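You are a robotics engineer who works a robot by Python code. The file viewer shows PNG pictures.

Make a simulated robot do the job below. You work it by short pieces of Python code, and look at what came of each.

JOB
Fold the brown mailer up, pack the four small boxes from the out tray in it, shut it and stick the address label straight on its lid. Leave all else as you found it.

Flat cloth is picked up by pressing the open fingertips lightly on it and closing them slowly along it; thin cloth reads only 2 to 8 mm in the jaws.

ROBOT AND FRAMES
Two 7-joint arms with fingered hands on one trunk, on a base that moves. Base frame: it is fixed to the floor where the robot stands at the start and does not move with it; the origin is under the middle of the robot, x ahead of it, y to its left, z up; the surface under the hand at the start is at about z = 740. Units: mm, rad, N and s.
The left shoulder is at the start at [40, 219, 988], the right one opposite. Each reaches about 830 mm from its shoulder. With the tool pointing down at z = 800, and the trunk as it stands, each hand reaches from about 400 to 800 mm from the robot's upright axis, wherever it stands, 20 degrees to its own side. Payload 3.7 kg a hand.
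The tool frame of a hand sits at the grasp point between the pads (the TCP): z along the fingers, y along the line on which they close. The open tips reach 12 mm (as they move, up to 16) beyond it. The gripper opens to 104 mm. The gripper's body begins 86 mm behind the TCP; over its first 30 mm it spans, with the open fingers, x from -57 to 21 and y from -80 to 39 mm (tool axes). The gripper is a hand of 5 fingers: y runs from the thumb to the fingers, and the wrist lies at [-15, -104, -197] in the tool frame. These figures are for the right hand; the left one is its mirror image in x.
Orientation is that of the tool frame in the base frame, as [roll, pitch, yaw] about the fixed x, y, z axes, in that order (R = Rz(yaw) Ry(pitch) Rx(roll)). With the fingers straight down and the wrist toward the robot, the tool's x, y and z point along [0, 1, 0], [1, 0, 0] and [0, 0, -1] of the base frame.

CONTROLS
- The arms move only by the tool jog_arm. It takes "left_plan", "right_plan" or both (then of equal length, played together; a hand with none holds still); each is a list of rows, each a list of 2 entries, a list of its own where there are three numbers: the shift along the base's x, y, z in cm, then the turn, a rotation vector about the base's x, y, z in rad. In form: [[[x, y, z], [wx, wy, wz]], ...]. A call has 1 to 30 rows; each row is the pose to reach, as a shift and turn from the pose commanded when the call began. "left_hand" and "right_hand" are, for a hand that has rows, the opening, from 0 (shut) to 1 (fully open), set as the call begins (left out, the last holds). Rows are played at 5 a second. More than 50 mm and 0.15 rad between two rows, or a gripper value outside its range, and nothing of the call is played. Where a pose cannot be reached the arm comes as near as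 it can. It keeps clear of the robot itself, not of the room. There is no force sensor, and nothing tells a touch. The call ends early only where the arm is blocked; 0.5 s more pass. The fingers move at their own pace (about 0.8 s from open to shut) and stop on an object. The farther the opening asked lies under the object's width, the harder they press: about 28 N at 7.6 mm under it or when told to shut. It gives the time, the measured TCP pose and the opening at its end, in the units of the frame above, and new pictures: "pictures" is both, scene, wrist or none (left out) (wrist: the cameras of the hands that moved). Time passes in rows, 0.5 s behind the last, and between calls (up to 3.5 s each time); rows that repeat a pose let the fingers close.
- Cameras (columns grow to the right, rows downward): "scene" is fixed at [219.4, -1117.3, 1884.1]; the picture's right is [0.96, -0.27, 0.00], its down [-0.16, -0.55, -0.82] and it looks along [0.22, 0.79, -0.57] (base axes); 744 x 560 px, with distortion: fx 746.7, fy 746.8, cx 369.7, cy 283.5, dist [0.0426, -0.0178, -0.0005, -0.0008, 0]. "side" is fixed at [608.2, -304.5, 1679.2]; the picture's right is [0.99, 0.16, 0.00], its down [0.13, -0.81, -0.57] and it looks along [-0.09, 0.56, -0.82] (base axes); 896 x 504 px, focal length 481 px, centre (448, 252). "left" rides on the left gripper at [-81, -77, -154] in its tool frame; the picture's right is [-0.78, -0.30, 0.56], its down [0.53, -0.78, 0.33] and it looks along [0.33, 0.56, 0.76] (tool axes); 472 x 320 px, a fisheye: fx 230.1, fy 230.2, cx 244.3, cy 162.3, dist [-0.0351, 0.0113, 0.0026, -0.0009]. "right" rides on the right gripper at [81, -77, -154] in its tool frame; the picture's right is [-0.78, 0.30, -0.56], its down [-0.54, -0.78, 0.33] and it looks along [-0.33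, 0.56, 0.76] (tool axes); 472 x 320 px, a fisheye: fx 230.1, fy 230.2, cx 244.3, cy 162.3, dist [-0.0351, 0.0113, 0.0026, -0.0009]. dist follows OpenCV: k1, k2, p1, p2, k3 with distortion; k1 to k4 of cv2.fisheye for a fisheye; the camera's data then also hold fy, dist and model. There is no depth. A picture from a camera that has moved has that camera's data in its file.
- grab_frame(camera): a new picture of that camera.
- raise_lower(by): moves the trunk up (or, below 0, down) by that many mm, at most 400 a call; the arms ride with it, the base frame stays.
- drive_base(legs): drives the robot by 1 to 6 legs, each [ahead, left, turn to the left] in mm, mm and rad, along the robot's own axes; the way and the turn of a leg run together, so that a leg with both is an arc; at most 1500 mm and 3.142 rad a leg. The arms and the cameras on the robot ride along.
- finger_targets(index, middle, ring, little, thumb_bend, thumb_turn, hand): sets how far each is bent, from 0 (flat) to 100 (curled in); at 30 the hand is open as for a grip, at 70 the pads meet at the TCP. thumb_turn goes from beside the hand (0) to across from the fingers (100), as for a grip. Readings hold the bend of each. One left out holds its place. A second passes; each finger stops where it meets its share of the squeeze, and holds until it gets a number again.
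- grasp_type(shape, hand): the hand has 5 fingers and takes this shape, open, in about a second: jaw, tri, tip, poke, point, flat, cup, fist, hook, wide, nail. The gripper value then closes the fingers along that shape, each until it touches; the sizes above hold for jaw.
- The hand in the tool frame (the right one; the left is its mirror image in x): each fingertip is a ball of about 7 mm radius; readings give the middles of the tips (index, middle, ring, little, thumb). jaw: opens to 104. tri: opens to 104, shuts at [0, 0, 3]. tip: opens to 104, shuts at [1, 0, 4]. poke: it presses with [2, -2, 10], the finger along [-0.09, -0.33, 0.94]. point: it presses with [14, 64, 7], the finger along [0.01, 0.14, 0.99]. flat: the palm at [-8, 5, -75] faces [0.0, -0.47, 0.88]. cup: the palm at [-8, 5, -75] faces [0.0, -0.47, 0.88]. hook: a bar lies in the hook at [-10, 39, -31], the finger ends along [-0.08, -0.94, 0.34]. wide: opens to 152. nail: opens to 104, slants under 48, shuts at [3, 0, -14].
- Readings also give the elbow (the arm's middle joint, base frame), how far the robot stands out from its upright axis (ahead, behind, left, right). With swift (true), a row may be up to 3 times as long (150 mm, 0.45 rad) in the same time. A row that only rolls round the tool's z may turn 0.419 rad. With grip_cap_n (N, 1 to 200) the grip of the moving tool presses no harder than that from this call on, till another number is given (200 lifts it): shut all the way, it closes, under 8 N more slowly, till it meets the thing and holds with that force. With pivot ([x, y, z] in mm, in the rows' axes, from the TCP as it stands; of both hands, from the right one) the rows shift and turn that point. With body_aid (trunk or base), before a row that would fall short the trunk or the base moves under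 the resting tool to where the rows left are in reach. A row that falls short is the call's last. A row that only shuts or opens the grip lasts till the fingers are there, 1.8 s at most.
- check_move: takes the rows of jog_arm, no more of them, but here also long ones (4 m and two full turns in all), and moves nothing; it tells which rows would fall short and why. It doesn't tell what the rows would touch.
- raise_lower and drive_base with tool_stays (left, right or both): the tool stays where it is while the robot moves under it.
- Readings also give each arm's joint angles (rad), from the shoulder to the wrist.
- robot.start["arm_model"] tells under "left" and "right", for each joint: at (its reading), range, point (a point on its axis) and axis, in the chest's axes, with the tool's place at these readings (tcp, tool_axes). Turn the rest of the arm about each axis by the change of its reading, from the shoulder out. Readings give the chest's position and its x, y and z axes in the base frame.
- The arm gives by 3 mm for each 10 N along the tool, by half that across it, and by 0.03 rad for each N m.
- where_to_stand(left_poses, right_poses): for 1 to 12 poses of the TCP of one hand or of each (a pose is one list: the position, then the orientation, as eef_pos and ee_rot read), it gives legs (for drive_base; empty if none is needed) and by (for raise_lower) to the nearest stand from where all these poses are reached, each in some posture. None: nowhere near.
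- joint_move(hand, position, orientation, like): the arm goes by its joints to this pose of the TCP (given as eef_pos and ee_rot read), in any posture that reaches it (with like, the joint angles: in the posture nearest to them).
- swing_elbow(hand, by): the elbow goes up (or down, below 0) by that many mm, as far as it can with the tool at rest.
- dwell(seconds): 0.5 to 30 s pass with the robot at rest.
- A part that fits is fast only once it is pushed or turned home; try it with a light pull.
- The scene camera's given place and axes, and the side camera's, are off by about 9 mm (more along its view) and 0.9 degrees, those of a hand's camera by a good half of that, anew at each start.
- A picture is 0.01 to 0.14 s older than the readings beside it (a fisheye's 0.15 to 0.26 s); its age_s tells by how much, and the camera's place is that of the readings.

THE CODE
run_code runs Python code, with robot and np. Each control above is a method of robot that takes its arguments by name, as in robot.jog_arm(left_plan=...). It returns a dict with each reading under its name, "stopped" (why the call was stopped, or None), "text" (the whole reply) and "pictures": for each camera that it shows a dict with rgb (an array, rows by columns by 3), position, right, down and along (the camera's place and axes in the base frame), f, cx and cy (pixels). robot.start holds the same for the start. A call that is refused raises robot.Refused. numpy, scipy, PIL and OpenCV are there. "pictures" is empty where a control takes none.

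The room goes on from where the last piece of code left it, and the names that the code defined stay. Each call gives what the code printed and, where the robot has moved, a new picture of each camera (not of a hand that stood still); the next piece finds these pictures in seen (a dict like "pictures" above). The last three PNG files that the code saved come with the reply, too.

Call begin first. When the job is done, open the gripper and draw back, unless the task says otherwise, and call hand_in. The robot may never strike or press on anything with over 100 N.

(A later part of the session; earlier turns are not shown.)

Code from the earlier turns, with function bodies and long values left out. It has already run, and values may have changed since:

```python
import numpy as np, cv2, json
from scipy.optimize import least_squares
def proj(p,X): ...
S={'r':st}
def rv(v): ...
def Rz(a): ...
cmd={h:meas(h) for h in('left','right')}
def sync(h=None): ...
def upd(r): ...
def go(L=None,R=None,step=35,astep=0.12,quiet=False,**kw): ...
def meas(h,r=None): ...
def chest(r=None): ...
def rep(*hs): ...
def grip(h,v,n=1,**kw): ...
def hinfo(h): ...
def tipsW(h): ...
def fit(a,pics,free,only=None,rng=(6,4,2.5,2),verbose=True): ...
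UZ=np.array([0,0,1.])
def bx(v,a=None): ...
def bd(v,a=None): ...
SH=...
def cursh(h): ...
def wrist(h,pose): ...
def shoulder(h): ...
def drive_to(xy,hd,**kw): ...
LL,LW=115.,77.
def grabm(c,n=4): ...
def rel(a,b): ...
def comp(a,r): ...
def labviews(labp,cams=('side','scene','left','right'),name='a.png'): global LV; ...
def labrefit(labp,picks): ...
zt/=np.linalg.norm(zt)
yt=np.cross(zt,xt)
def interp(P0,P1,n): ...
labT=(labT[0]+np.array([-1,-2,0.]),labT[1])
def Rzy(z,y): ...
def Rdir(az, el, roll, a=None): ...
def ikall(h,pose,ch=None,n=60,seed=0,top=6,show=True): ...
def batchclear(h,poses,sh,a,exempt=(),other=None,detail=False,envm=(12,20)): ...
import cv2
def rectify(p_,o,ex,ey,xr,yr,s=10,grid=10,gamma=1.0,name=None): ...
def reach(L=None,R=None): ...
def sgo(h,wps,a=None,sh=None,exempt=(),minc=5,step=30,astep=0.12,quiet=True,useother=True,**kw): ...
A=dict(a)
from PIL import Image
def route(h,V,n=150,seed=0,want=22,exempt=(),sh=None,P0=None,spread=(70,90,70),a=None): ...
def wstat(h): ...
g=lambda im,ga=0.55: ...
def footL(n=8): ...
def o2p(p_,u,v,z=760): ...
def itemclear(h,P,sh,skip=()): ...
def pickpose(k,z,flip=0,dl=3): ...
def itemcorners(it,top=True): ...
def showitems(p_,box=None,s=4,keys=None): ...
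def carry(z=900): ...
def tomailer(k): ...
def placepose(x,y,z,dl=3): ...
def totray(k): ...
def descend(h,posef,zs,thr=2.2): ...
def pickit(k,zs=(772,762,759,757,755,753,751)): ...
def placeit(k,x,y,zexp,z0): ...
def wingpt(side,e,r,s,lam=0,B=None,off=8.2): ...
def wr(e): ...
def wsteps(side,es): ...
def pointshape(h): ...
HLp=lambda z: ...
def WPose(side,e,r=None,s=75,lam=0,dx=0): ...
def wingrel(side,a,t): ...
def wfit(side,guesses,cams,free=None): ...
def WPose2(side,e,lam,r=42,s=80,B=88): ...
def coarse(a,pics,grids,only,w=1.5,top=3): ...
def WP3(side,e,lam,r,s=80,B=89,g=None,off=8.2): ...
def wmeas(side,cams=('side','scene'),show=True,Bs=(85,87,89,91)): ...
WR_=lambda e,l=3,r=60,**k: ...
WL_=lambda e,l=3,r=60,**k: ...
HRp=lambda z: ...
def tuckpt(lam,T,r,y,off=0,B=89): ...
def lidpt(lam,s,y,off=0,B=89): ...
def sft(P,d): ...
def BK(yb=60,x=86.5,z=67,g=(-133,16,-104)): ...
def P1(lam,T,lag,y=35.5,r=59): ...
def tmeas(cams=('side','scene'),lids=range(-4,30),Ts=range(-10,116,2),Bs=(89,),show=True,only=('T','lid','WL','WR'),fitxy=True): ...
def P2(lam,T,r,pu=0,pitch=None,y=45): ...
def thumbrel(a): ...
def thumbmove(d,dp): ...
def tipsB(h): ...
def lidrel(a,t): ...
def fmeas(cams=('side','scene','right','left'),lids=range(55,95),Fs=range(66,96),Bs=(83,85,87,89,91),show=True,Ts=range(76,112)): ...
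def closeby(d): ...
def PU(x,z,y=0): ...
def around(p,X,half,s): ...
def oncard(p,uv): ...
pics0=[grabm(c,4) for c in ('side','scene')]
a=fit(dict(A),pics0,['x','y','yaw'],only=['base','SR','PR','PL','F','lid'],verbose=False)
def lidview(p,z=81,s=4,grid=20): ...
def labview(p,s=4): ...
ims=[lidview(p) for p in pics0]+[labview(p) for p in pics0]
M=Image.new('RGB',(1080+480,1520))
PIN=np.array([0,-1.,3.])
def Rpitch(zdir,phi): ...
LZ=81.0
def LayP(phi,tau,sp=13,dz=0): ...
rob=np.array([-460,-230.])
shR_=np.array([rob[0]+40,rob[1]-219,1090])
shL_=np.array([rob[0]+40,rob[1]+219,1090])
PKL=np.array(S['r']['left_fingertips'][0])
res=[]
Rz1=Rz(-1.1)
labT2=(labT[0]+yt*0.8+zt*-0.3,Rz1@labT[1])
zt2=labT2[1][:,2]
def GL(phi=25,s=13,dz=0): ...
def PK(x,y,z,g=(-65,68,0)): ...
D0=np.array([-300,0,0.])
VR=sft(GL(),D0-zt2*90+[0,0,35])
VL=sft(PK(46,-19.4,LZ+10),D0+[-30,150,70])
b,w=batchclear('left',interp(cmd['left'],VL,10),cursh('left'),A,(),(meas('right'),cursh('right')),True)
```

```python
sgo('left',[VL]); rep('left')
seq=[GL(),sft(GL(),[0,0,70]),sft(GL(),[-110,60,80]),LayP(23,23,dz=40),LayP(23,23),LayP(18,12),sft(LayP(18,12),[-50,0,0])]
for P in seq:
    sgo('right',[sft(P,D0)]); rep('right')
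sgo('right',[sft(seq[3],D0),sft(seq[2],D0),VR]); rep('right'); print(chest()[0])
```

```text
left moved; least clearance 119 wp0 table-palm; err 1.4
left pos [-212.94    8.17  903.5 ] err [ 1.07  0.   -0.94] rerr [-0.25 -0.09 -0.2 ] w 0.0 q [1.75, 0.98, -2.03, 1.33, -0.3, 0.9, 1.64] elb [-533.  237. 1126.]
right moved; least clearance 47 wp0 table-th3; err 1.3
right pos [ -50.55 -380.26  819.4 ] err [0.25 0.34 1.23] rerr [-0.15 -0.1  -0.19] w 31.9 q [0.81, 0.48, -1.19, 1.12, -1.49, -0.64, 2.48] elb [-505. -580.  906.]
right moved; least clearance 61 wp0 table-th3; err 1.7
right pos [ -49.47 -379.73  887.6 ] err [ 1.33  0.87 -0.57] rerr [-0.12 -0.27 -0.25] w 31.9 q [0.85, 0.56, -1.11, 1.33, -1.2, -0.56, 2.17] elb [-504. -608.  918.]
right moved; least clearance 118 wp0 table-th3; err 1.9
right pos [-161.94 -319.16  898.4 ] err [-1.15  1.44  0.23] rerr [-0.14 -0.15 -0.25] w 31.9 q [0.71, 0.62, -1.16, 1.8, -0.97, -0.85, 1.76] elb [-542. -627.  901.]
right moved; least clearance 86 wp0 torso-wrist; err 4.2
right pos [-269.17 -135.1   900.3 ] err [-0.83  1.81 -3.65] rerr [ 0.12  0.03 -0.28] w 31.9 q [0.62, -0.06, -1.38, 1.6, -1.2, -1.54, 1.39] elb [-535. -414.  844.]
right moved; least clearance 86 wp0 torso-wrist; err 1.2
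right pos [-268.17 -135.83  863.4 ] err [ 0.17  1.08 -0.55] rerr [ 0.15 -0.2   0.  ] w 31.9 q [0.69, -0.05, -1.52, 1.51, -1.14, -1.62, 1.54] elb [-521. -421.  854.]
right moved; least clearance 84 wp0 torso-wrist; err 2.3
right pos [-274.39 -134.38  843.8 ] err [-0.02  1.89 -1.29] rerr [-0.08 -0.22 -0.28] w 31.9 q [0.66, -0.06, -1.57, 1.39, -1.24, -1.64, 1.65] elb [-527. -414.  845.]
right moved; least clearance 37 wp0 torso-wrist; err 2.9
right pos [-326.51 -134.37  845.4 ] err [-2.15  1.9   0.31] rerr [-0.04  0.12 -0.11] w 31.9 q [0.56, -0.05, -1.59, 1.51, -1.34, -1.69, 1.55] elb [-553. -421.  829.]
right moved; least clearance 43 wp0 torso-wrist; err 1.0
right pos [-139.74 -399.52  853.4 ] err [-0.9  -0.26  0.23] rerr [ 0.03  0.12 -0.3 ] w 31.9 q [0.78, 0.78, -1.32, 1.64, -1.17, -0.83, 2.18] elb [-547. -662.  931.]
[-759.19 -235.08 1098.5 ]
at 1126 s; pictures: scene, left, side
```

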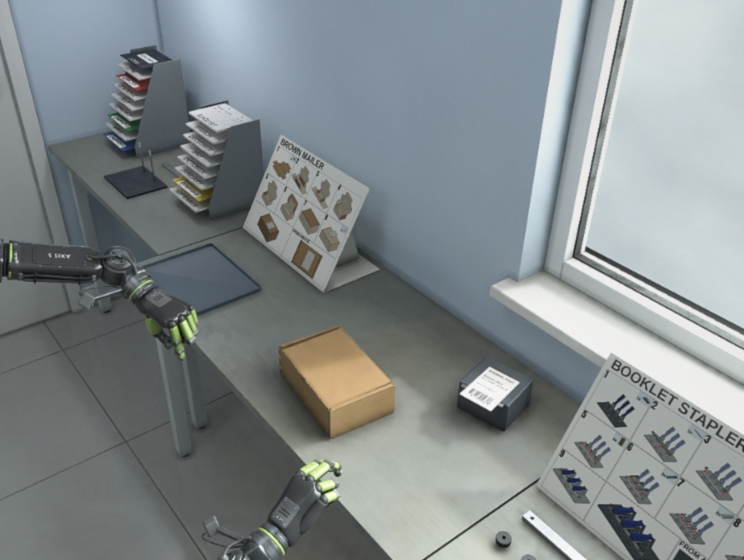

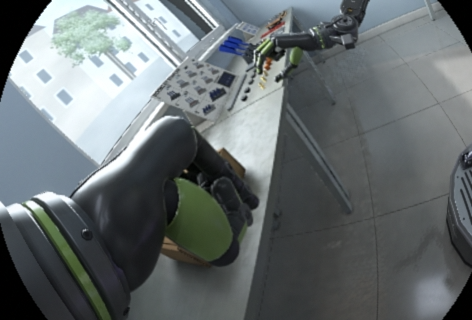

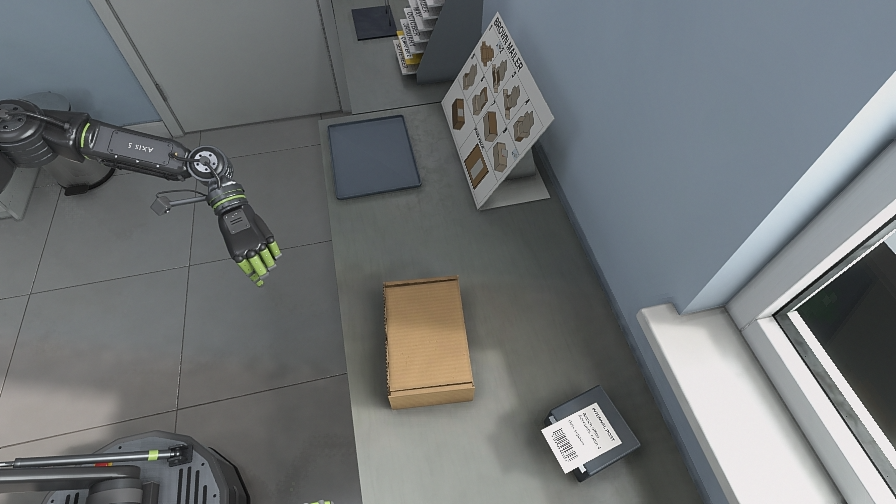

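```python
for h in ('left','right'):
    P=meas(h); ps=[(P[0]+[dx,0,0],P[1]) for dx in range(0,320,10)]
    b,w=batchclear(h,ps,cursh(h),A,(),None,True); print(h,b.min().round(),w[b.argmin()])
drive_to((-462,-235),0)
rep('right')
sgo('right',[sft(GL(),-zt2*35+[0,0,8])],minc=2)
rep('right')
labviews(labT2,cams=('side','scene','right'))
```

```text
left 154.0 table-idx3
right 43.0 table-wrist
robot (array([-459.13, -230.  ]), np.float64(0.5891286871806187)) chest [-456.4 -232.3 1099.2]
right pos [ 162.27 -392.53  853.3 ] err [0. 0. 0.] rerr [0. 0. 0.] w 31.9 q [0.78, 0.78, -1.32, 1.64, -1.17, -0.83, 2.18] elb [-245. -660.  936.]
Traceback (most recent call last):
  File "code296", line 6, in <module>
    sgo('right',[sft(GL(),-zt2*35+[0,0,8])],minc=2)
    ~~~^^^^^^^^^^^^^^^^^^^^^^^^^^^^^^^^^^^^^^^^^^^^
  File "code136", line 19, in sgo
    if worst[0]<minc: raise RuntimeError('clearance %.0f %s'%worst)
                      ^^^^^^^^^^^^^^^^^^^^^^^^^^^^^^^^^^^^^^^^^^^^^
RuntimeError: clearance 1 wp0 label-idx3
at 1129 s; pictures: scene, right, left, side
```

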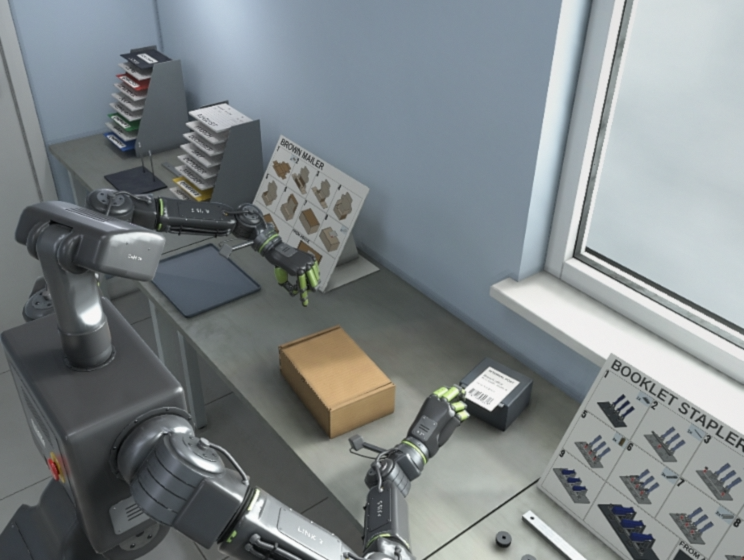

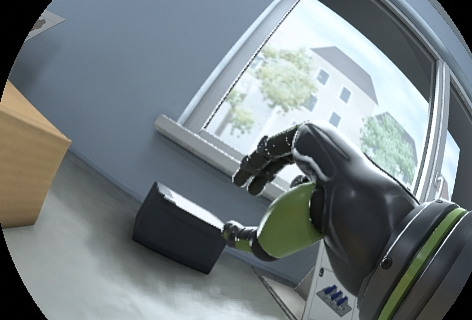

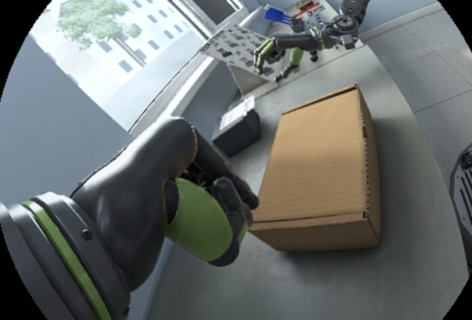

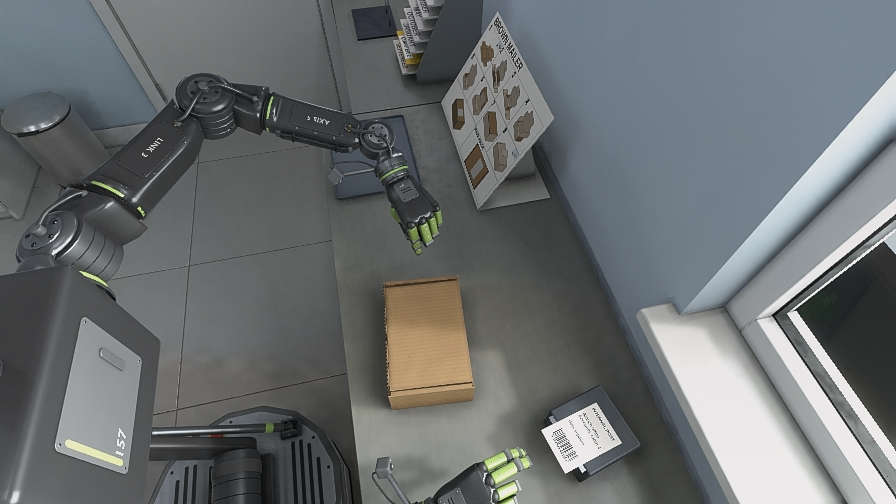

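```python
G0=GL(23.5,14,1)
wps=[sft(G0,-zt2*45+[0,0,3]),sft(G0,-zt2*12+[0,0,1])]
ps=interp(cmd['right'],wps[0],8)+interp(wps[0],wps[1],8)+[G0]
b,w=batchclear('right',ps,cursh('right'),A,(),None,True,envm=(0,0)); print(b.round(),w)
if b.min()>5:
    go(R=wps,step=10,quiet=True); rep('right')
    print(((tipsW('right')-labT2[0])@labT2[1]).round(1))
    labviews(labT2,cams=('side','scene','right'))
```

```text
[50. 45. 40. 36. 31. 27. 22. 17. 17. 17. 16. 16. 15. 13. 12. 11.  8.] ['table-wrist' 'table-wrist' 'table-wrist' 'table-wrist' 'table-wrist' 'table-wrist' 'table-wrist' 'table-wrist' 'table-wrist' 'table-wrist' 'label-idx3' 'label-idx3' 'label-th3' 'label-th3'
 'label-th3' 'label-th3' 'label-th3']
right pos [ 238.58 -384.01  819.1 ] err [ 0.19 -1.12 -1.01] rerr [-0.12  0.27  0.1 ] w 31.9 q [0.86, 0.55, -1.34, 1.18, -1.4, -0.75, 2.49] elb [-204. -602.  919.]
[[-21.9   7.1  12.8]
 [-22.7  -9.9  12.7]
 [-20.2 -25.7 -54.5]
 [-20.3 -37.9 -59.5]
 [ 20.4  -1.1  -7.5]]
at 1132 s; pictures: scene, right, side, a.png
```

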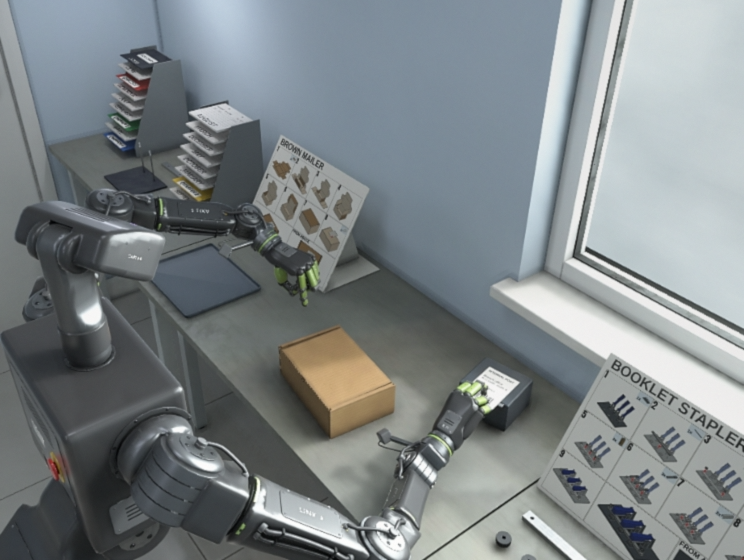

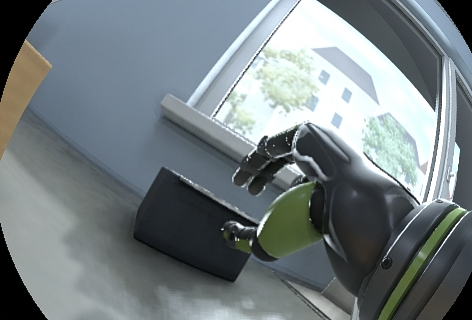

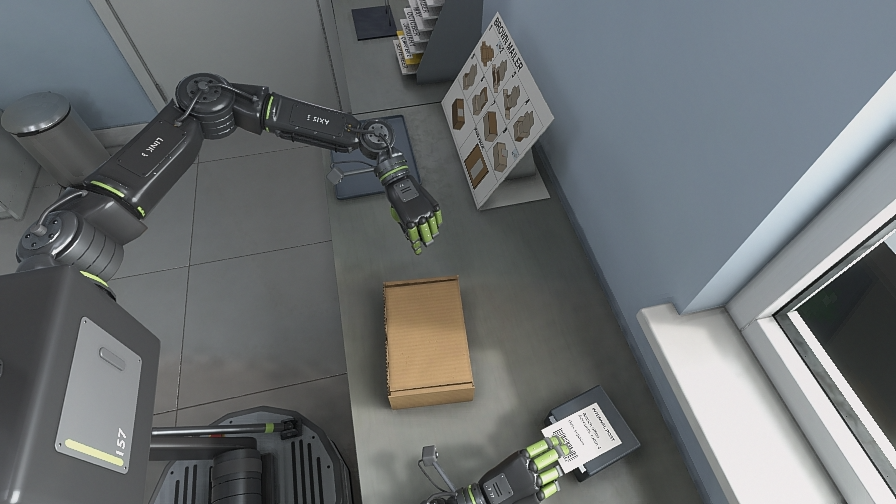

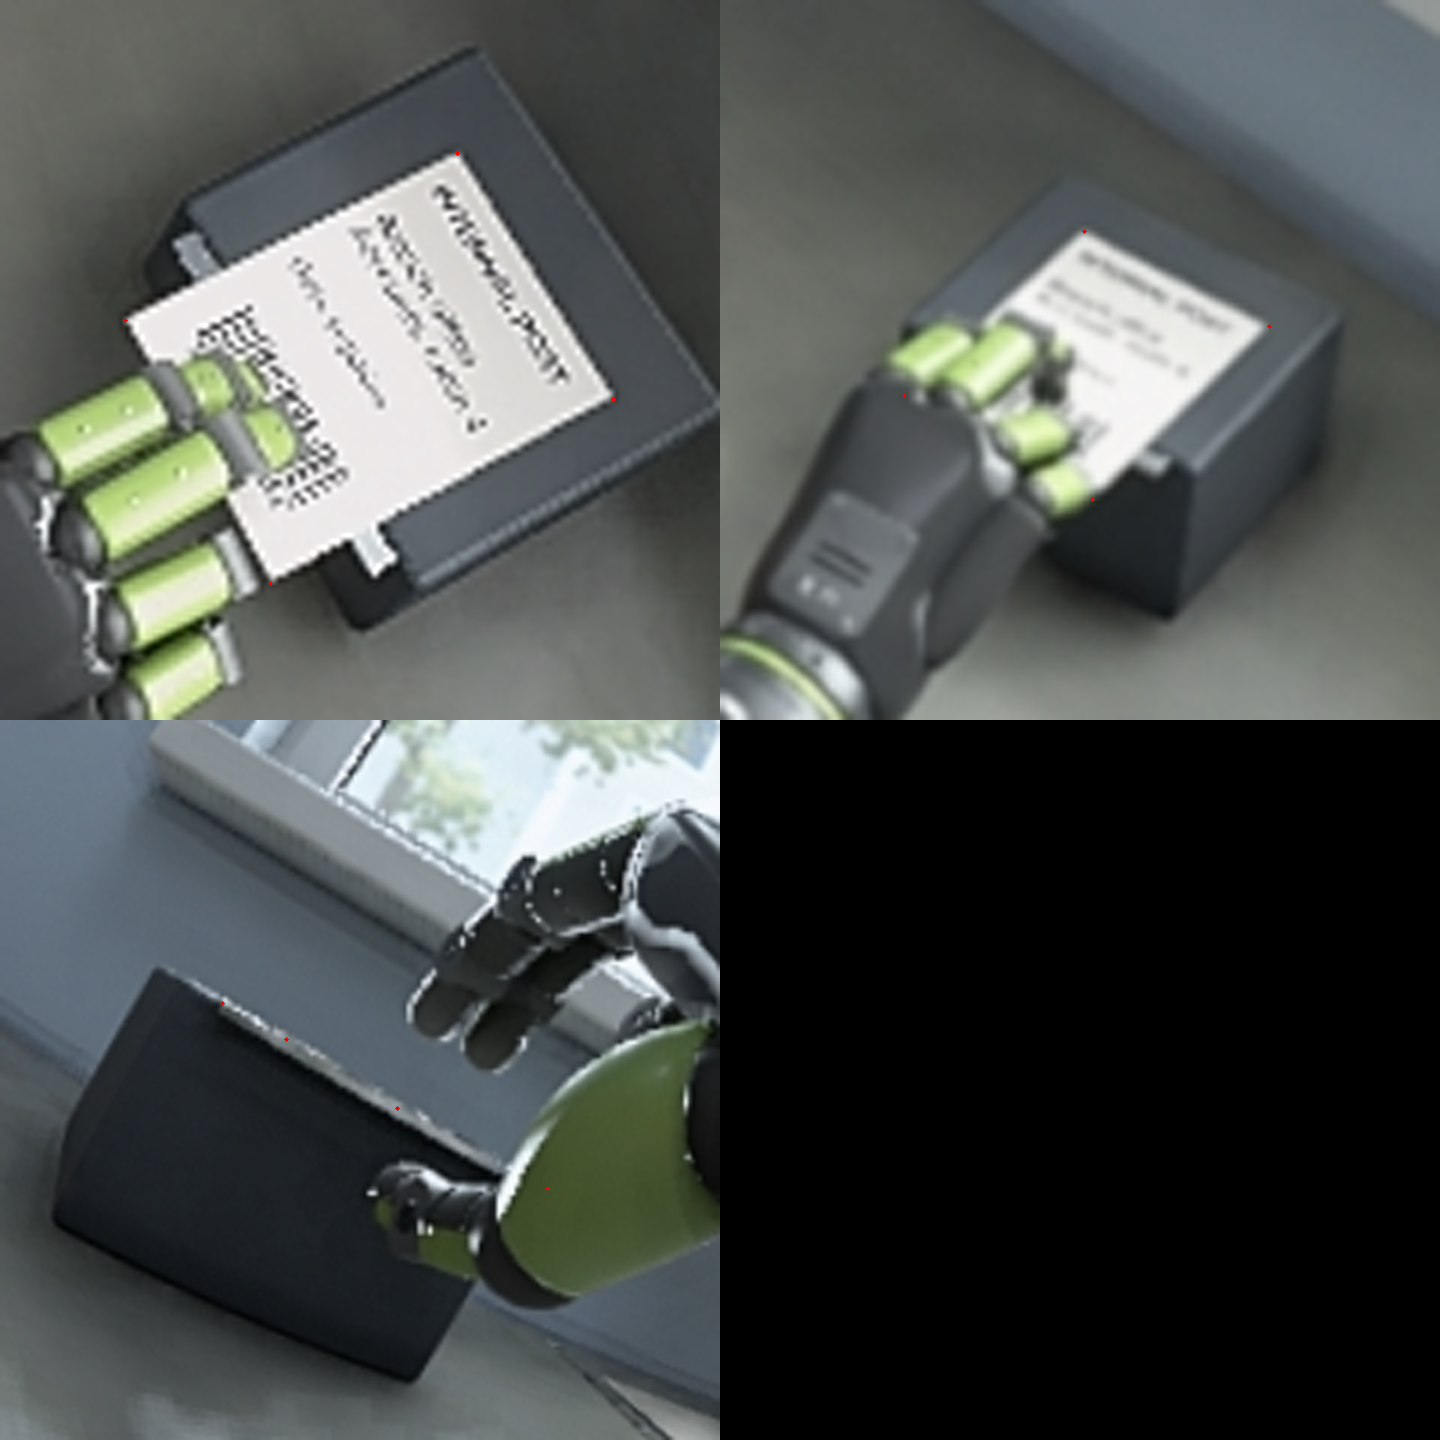

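```python
G0=GL(23.5,13,1.5)
go(R=[G0],step=6,quiet=True); rep('right')
grip('right',0.0,12,grip_cap_n=6); hinfo('right'); rep('right')
print(((tipsW('right')-labT2[0])@labT2[1]).round(1))
labviews(labT2,cams=('side','scene','right'))
```

```text
right pos [ 248.91 -381.19  818.1 ] err [-0.25 -0.58 -1.51] rerr [-0.12  0.27  0.1 ] w 31.9 q [0.87, 0.51, -1.34, 1.11, -1.43, -0.74, 2.53] elb [-194. -589.  920.]
right tri w 0.0 bend [70.0, 70.0, 100.0, 100.0, 69.0, 100.0] tips [[8.2, 6.3, 3.3], [-8.0, 5.2, 3.6], [-25.0, -3.9, -65.8], [-37.0, -5.1, -70.8], [-0.5, -8.1, 3.4]]
right pos [ 248.87 -381.28  818.3 ] err [-0.28 -0.67 -1.31] rerr [-0.09  0.16  0.1 ] w 0.0 q [0.87, 0.51, -1.34, 1.11, -1.43, -0.74, 2.54] elb [-194. -589.  920.]
[[ -6.7   7.6  15.8]
 [ -5.6  -8.6  15.6]
 [-25.2 -25.7 -51.6]
 [-26.1 -37.7 -56.6]
 [  6.5  -1.1  10.1]]
at 1136 s; pictures: scene, right, side, a.png
```

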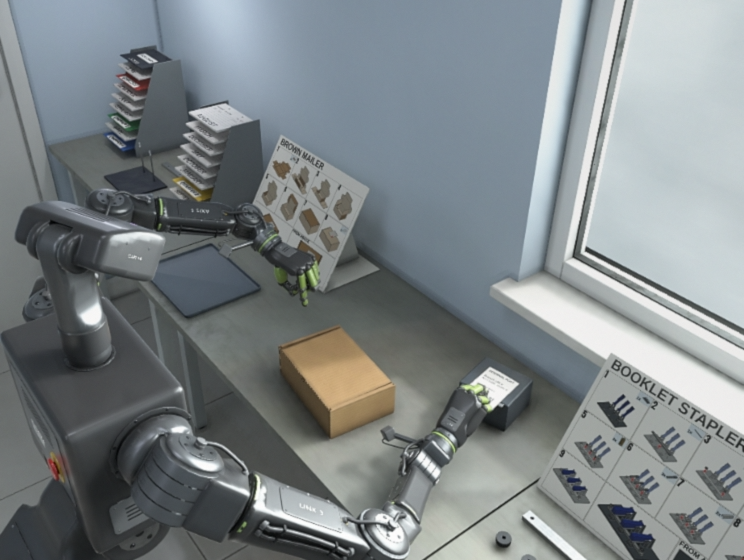

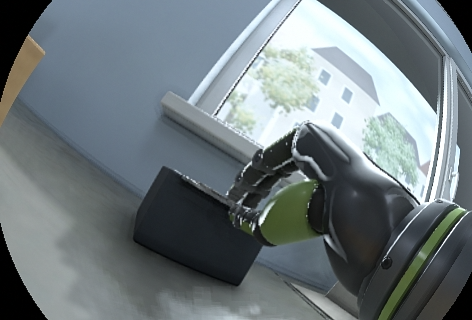

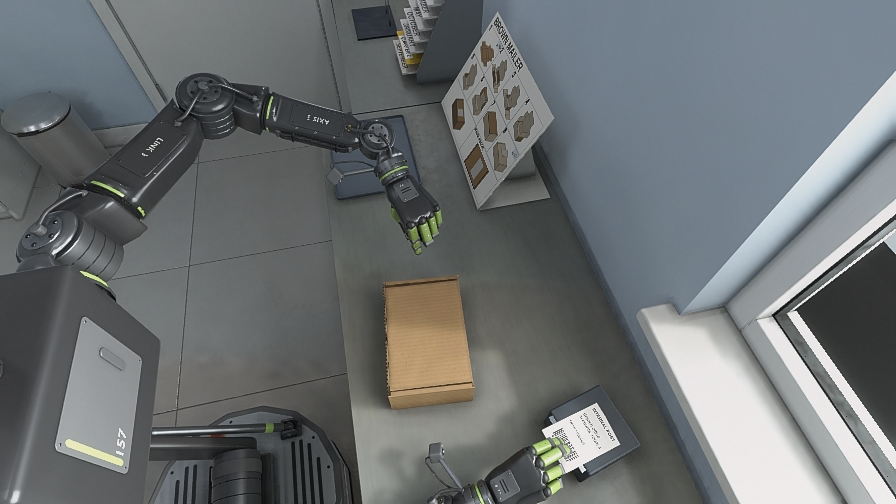

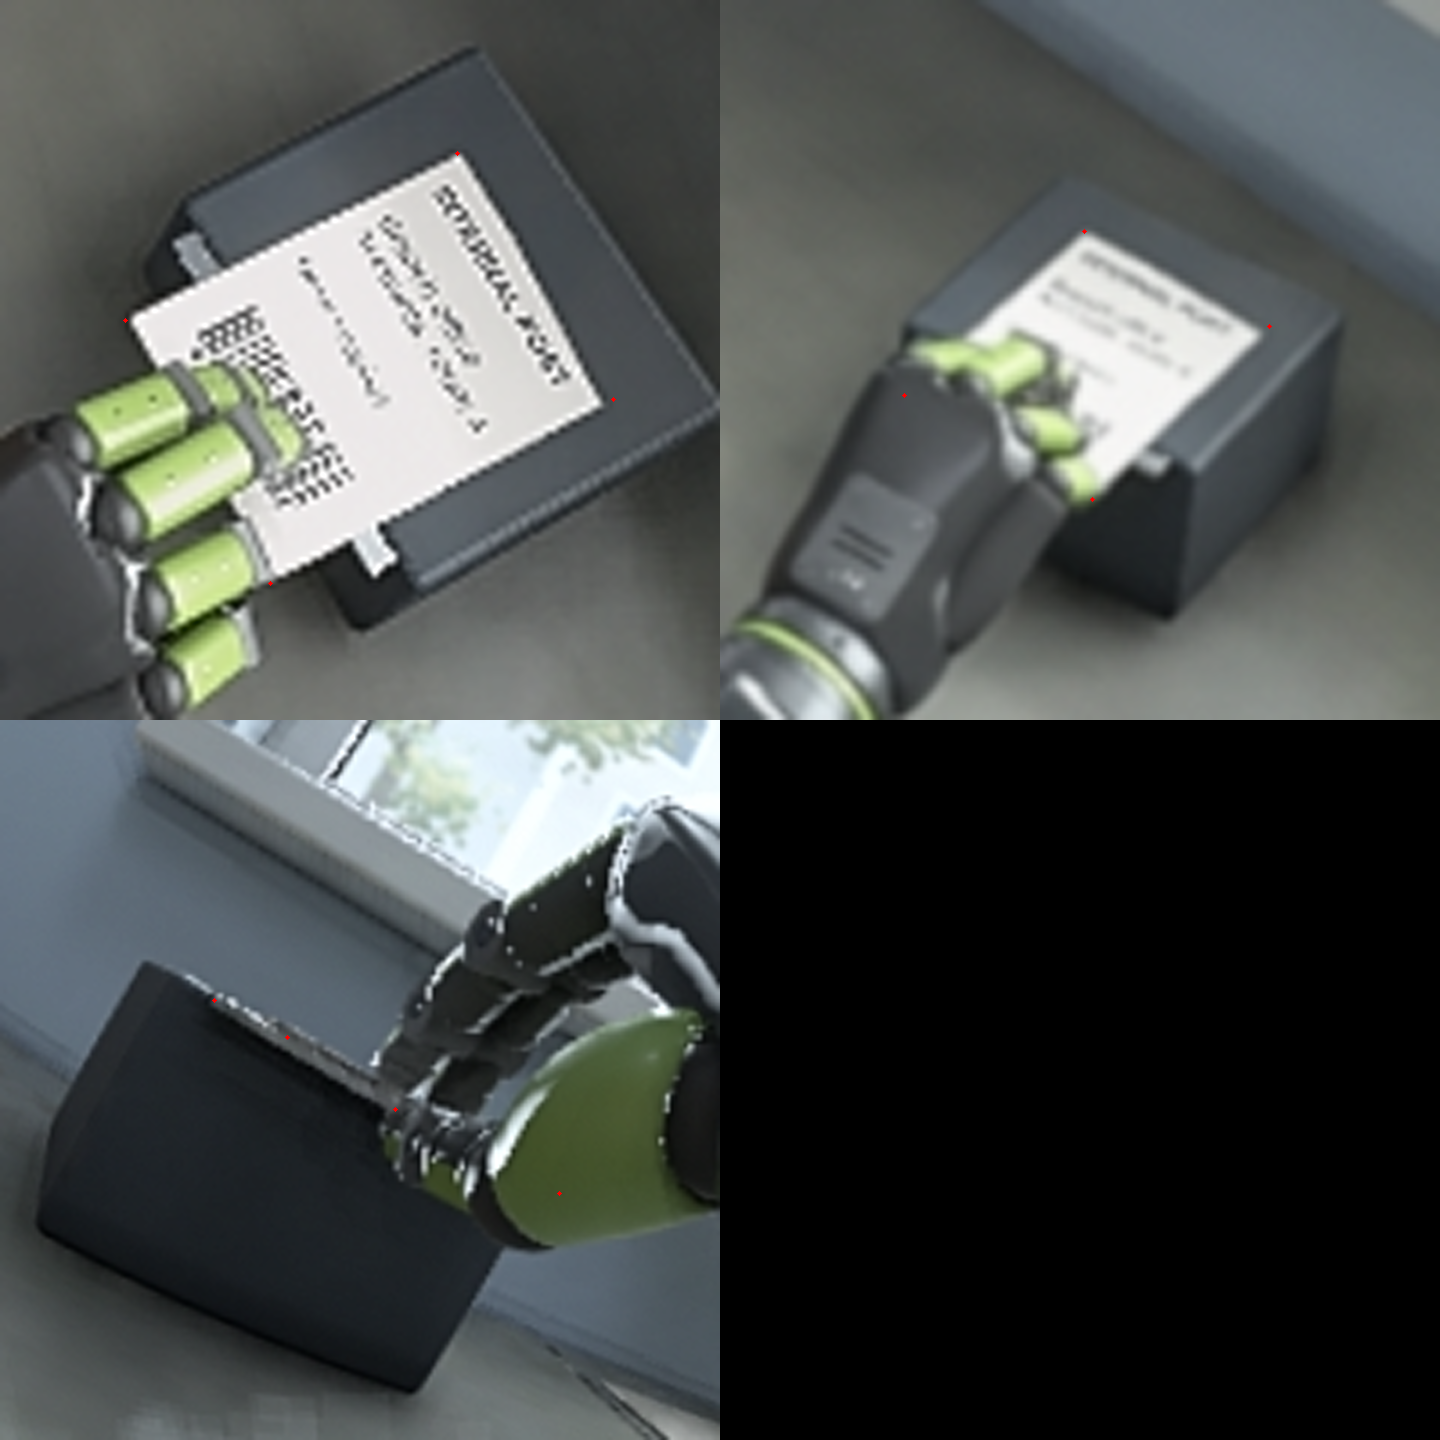

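```python
go(R=[sft(G0,[0,0,10]),sft(G0,zt2*2+[0,0,25])],step=3,quiet=True); rep('right'); hinfo('right')
LR0=rel(meas('right'),(labT2[0]+[0,0,25]+zt2*2,labT2[1]))
labviews(comp(meas('right'),LR0),cams=('side','scene','right','left'))
```

```text
right pos [ 251.26 -382.58  844.3 ] err [ 0.15 -2.38 -0.31] rerr [-0.12  0.27  0.1 ] w 0.0 q [0.89, 0.54, -1.31, 1.19, -1.36, -0.7, 2.44] elb [-193. -598.  927.]
right tri w 0.0 bend [70.0, 71.0, 100.0, 100.0, 71.0, 100.0] tips [[8.2, 6.3, 3.3], [-7.7, 4.5, 4.8], [-25.0, -3.9, -65.8], [-37.0, -5.1, -70.8], [-0.4, -6.6, 2.9]]
at 1138 s; pictures: scene, right, side, a.png
```

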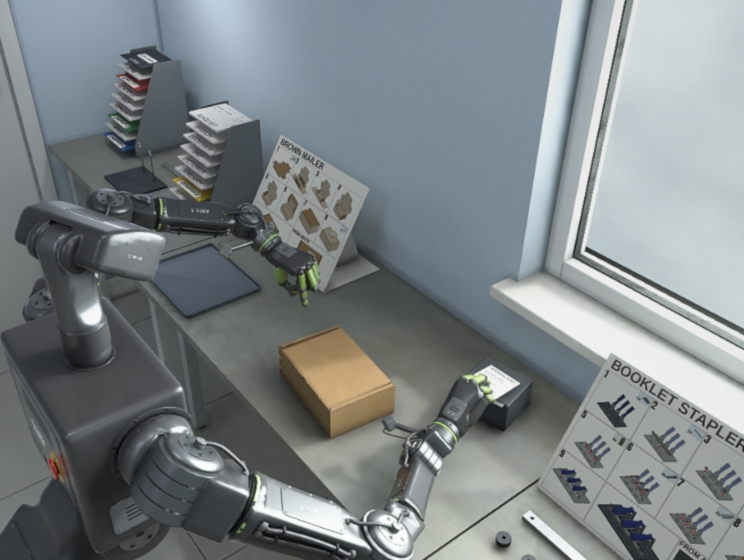

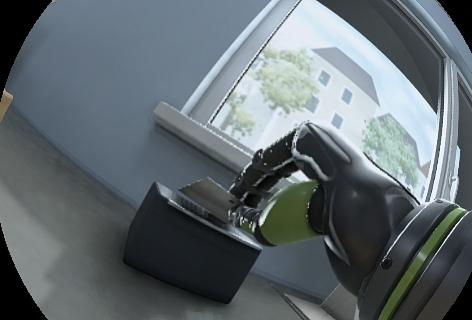

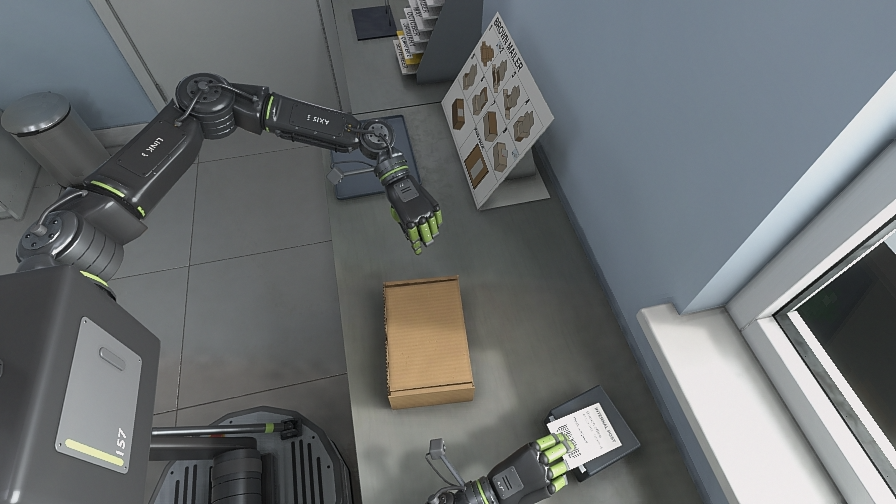

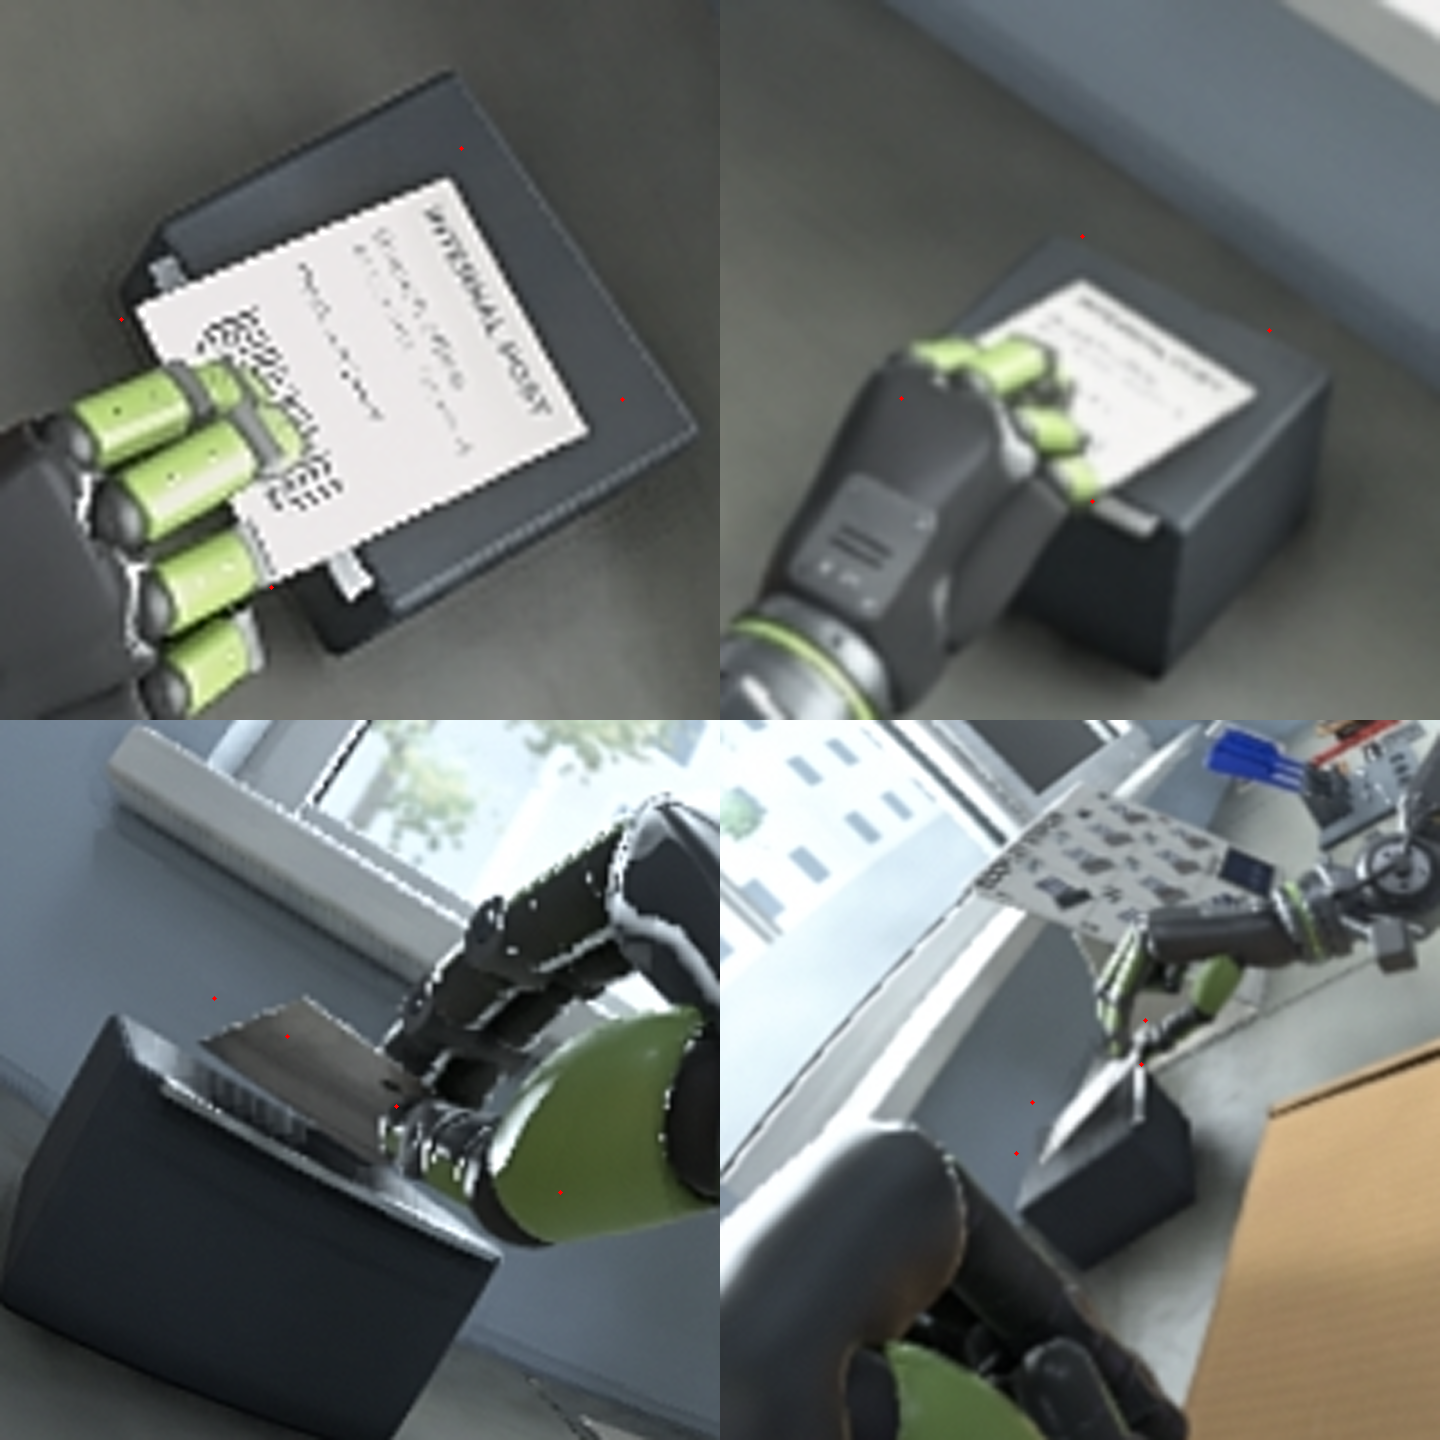

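```python
go(R=[sft(G0,zt2*4+[0,0,45]),sft(G0,zt2*4+[0,0,85])],step=5,quiet=True); rep('right'); hinfo('right')
LABON=False
def labsamp(smin=22,near=False):
    P=[];T=[];N=[]
    for s in np.linspace(smin,110,16):
        for sg in (1,-1): P.append([0,sg*LW/2,s]); T.append([0,0,1]); N.append([0,sg,0])
    for y in np.linspace(-34,34,14):
        P.append([0,y,LL]); T.append([0,1,0]); N.append([0,0,1])
        if near: P.append([0,y,0]); T.append([0,1,0]); N.append([0,0,-1])
    return np.array(P,float),np.array(T,float),np.array(N,float)
def labfit(L,pics,ranges=(8,5,3,2),flat=False,smin=22,near=False,verbose=True,minstep=25):
    P,T,N=labsamp(smin,near)
    G=[cv2.GaussianBlur(p['rgb'].astype(np.float32).min(2),(0,0),0.5) for p in pics]
    for rg in ranges:
        obs=[]
        for p,g in zip(pics,G):
            X=P@L[1].T+L[0]; uv=proj(p,X); tg=proj(p,X+T@L[1].T)-uv; tg/=np.linalg.norm(tg,axis=1)[:,None]; nr=np.c_[-tg[:,1],tg[:,0]]
            nr*=np.sign(((proj(p,X+N@L[1].T)-uv)*nr).sum(1))[:,None]
            ds=np.arange(-rg-1,rg+1.01,0.25); Q=(uv[:,None]+ds[None,:,None]*nr[:,None]).astype(np.float32)
            v=cv2.remap(g,Q[...,0],Q[...,1],cv2.INTER_LINEAR); d=v[:,:-8]-v[:,8:]; dd=ds[4:-4]
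            for i in range(len(P)):
                j=d[i].argmax()
                if d[i,j]>minstep and v[i,j]>150:
                    w=np.maximum(0,d[i]-0.6*d[i,j])*(abs(dd-dd[j])<2); obs.append((p,i,uv[i]+nr[i]*(w@dd/w.sum()),nr[i]))
        grp={}
        for o in obs: grp.setdefault(id(o[0]),[]).append(o)
        grp=[(g_[0][0],np.array([o[1] for o in g_]),np.array([o[2] for o in g_]),np.array([o[3] for o in g_])) for g_ in grp.values()]
        def mk(x):
            if flat: x=x*np.array([1,1,0,0,0,1])
            return (L[0]+x[:3],rv(x[3:6]/100)@L[1])
        def res(x):
            M=mk(x[:6]); return np.concatenate([((proj(p,P[i]@M[1].T+M[0])-u)*n).sum(1)+x[6+k] for k,(p,i,u,n) in enumerate(grp)]+[x[:6]*0.02,x[6:]*2])
        s=least_squares(res,np.zeros(6+len(grp)),loss='soft_l1',f_scale=0.4); L=mk(s.x[:6])
    if verbose: print('n',[len(g_[1]) for g_ in grp],'rms %.2f'%np.sqrt(np.mean(s.fun[:-6-len(grp)]**2)),'bias',s.x[6:].round(2))
    return L
def labinfo(L):
    R_=L[1]; print('near centre',L[0].round(1),'far centre',(L[0]+LL*R_[:,2]).round(1),'yaw %.2f tilt %.1f roll %.1f'%(np.degrees(np.arctan2(-R_[0,1],R_[1,1])),-np.degrees(np.arcsin(R_[2,2])),np.degrees(np.arcsin(R_[2,1]))))
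T_=meas('right'); Lg=(T_[0]+T_[1]@np.array([0,-1,-10.]),T_[1]@np.array([[0,1,0],[-1,0,0],[0,0,1.]]))
labinfo(Lg)
labviews(Lg,cams=('side','scene','right','left'))
```

```text
right pos [ 252.79 -380.39  903.7 ] err [-0.27 -0.61 -0.91] rerr [-0.12  0.27  0.1 ] w 0.0 q [0.96, 0.61, -1.27, 1.35, -1.14, -0.64, 2.23] elb [-192. -616.  946.]
right tri w 0.0 bend [70.0, 71.0, 100.0, 100.0, 71.0, 100.0] tips [[7.7, 7.4, 2.7], [-8.8, 4.5, 3.7], [-25.0, -3.9, -65.8], [-37.0, -5.1, -70.8], [-0.4, -5.5, 2.4]]
near centre [ 243.4 -382.4  906.8] far centre [ 346.4 -360.4  860.4] yaw 12.06 tilt 23.8 roll -0.1
at 1141 s; pictures: scene, right, side, a.png
```

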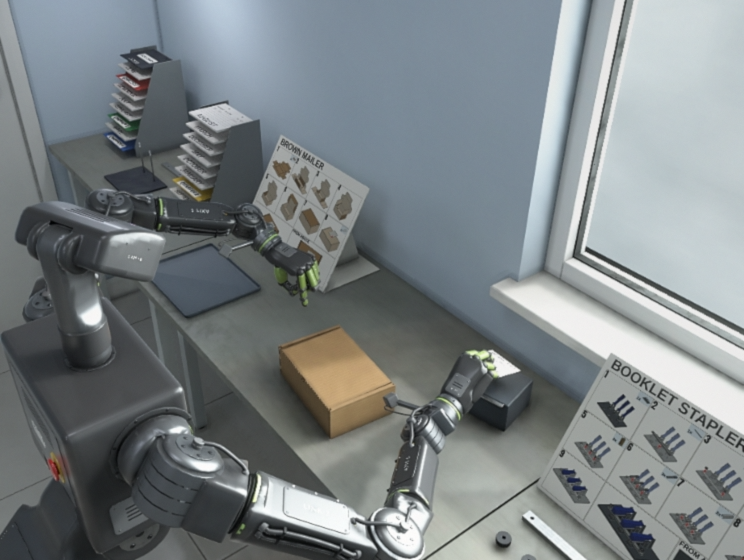

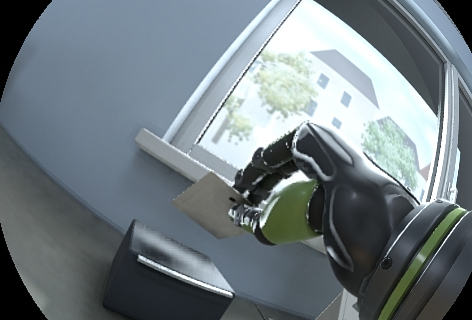

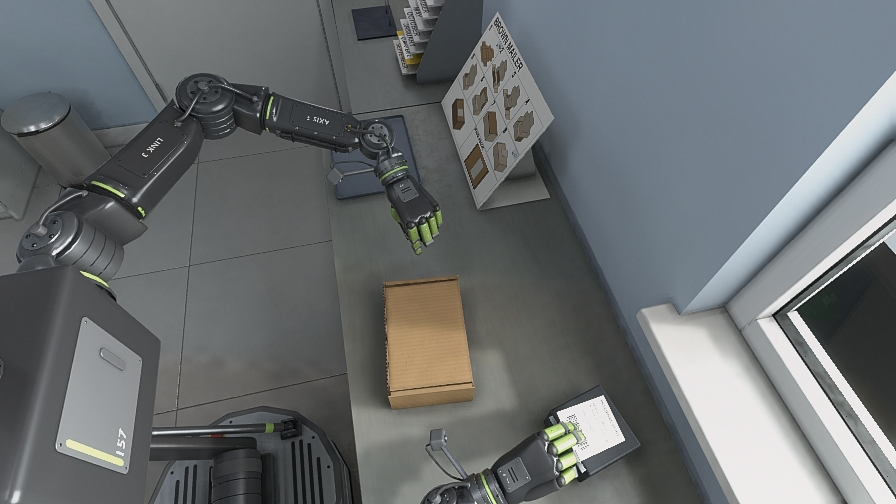

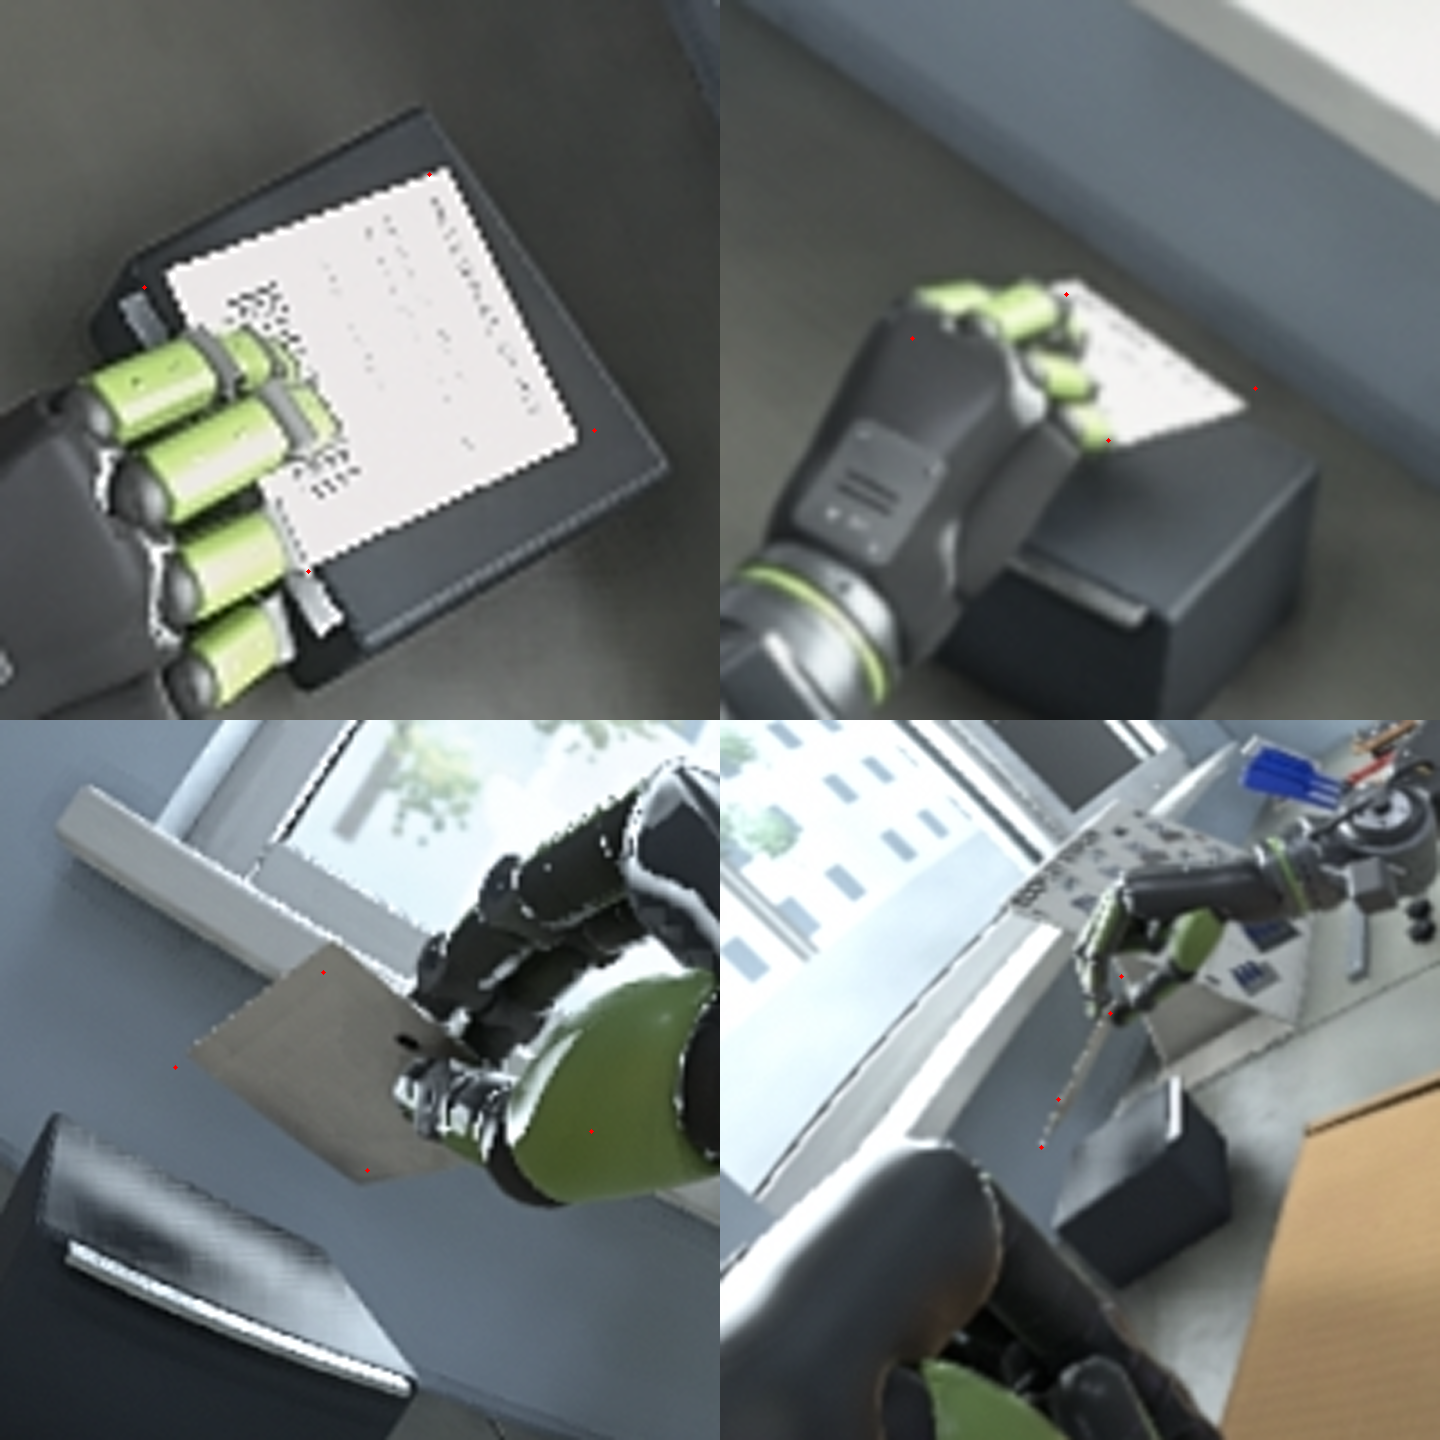

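```python
L1=labrefit(Lg,[('side',165,269),('side',447,166),('side',579,439),('scene',1077,278),('scene',1248,404),('right',329,941),('right',191,1051),('right',360,1184)])
labinfo(L1)
L2=labfit(L1,[LV['side'][0],LV['scene'][0]],ranges=(3,2,2)); labinfo(L2)
LR=rel(meas('right'),L1); print(LR[0].round(1),LR[1].round(3))
print(((tipsW('right')-L1[0])@L1[1]).round(1))
```

```text
d [0.77 1.72 0.72] [ 8.7   1.99 -5.18] res [-0.58  0.    0.55 -0.1   0.21  0.14  0.18 -0.26  0.21  0.08  0.25 -0.06 -1.12 -0.23  0.48  0.41]
near centre [ 244.2 -380.7  907.5] far centre [ 347.4 -361.   860.7] yaw 6.83 tilt 24.0 roll 8.8
n [46, 43] rms 0.31 bias [-0.07  0.41]
near centre [ 248.9 -381.6  911.4] far centre [ 348.2 -360.4  857.3] yaw 7.19 tilt 28.1 roll 9.0
[ 1.5  0.1 -9.3] [[ 0.18  0.98 -0.02]
 [-0.98  0.18 -0.  ]
 [-0.    0.02  1.  ]]
[[ -6.1   7.6  11.8]
 [ -6.2  -9.1  13.2]
 [ -0.7 -27.9 -56. ]
 [ -1.7 -40.1 -60.7]
 [  5.2  -2.7  11.7]]
at 1141 s; pictures: none, as the robot has not moved
```

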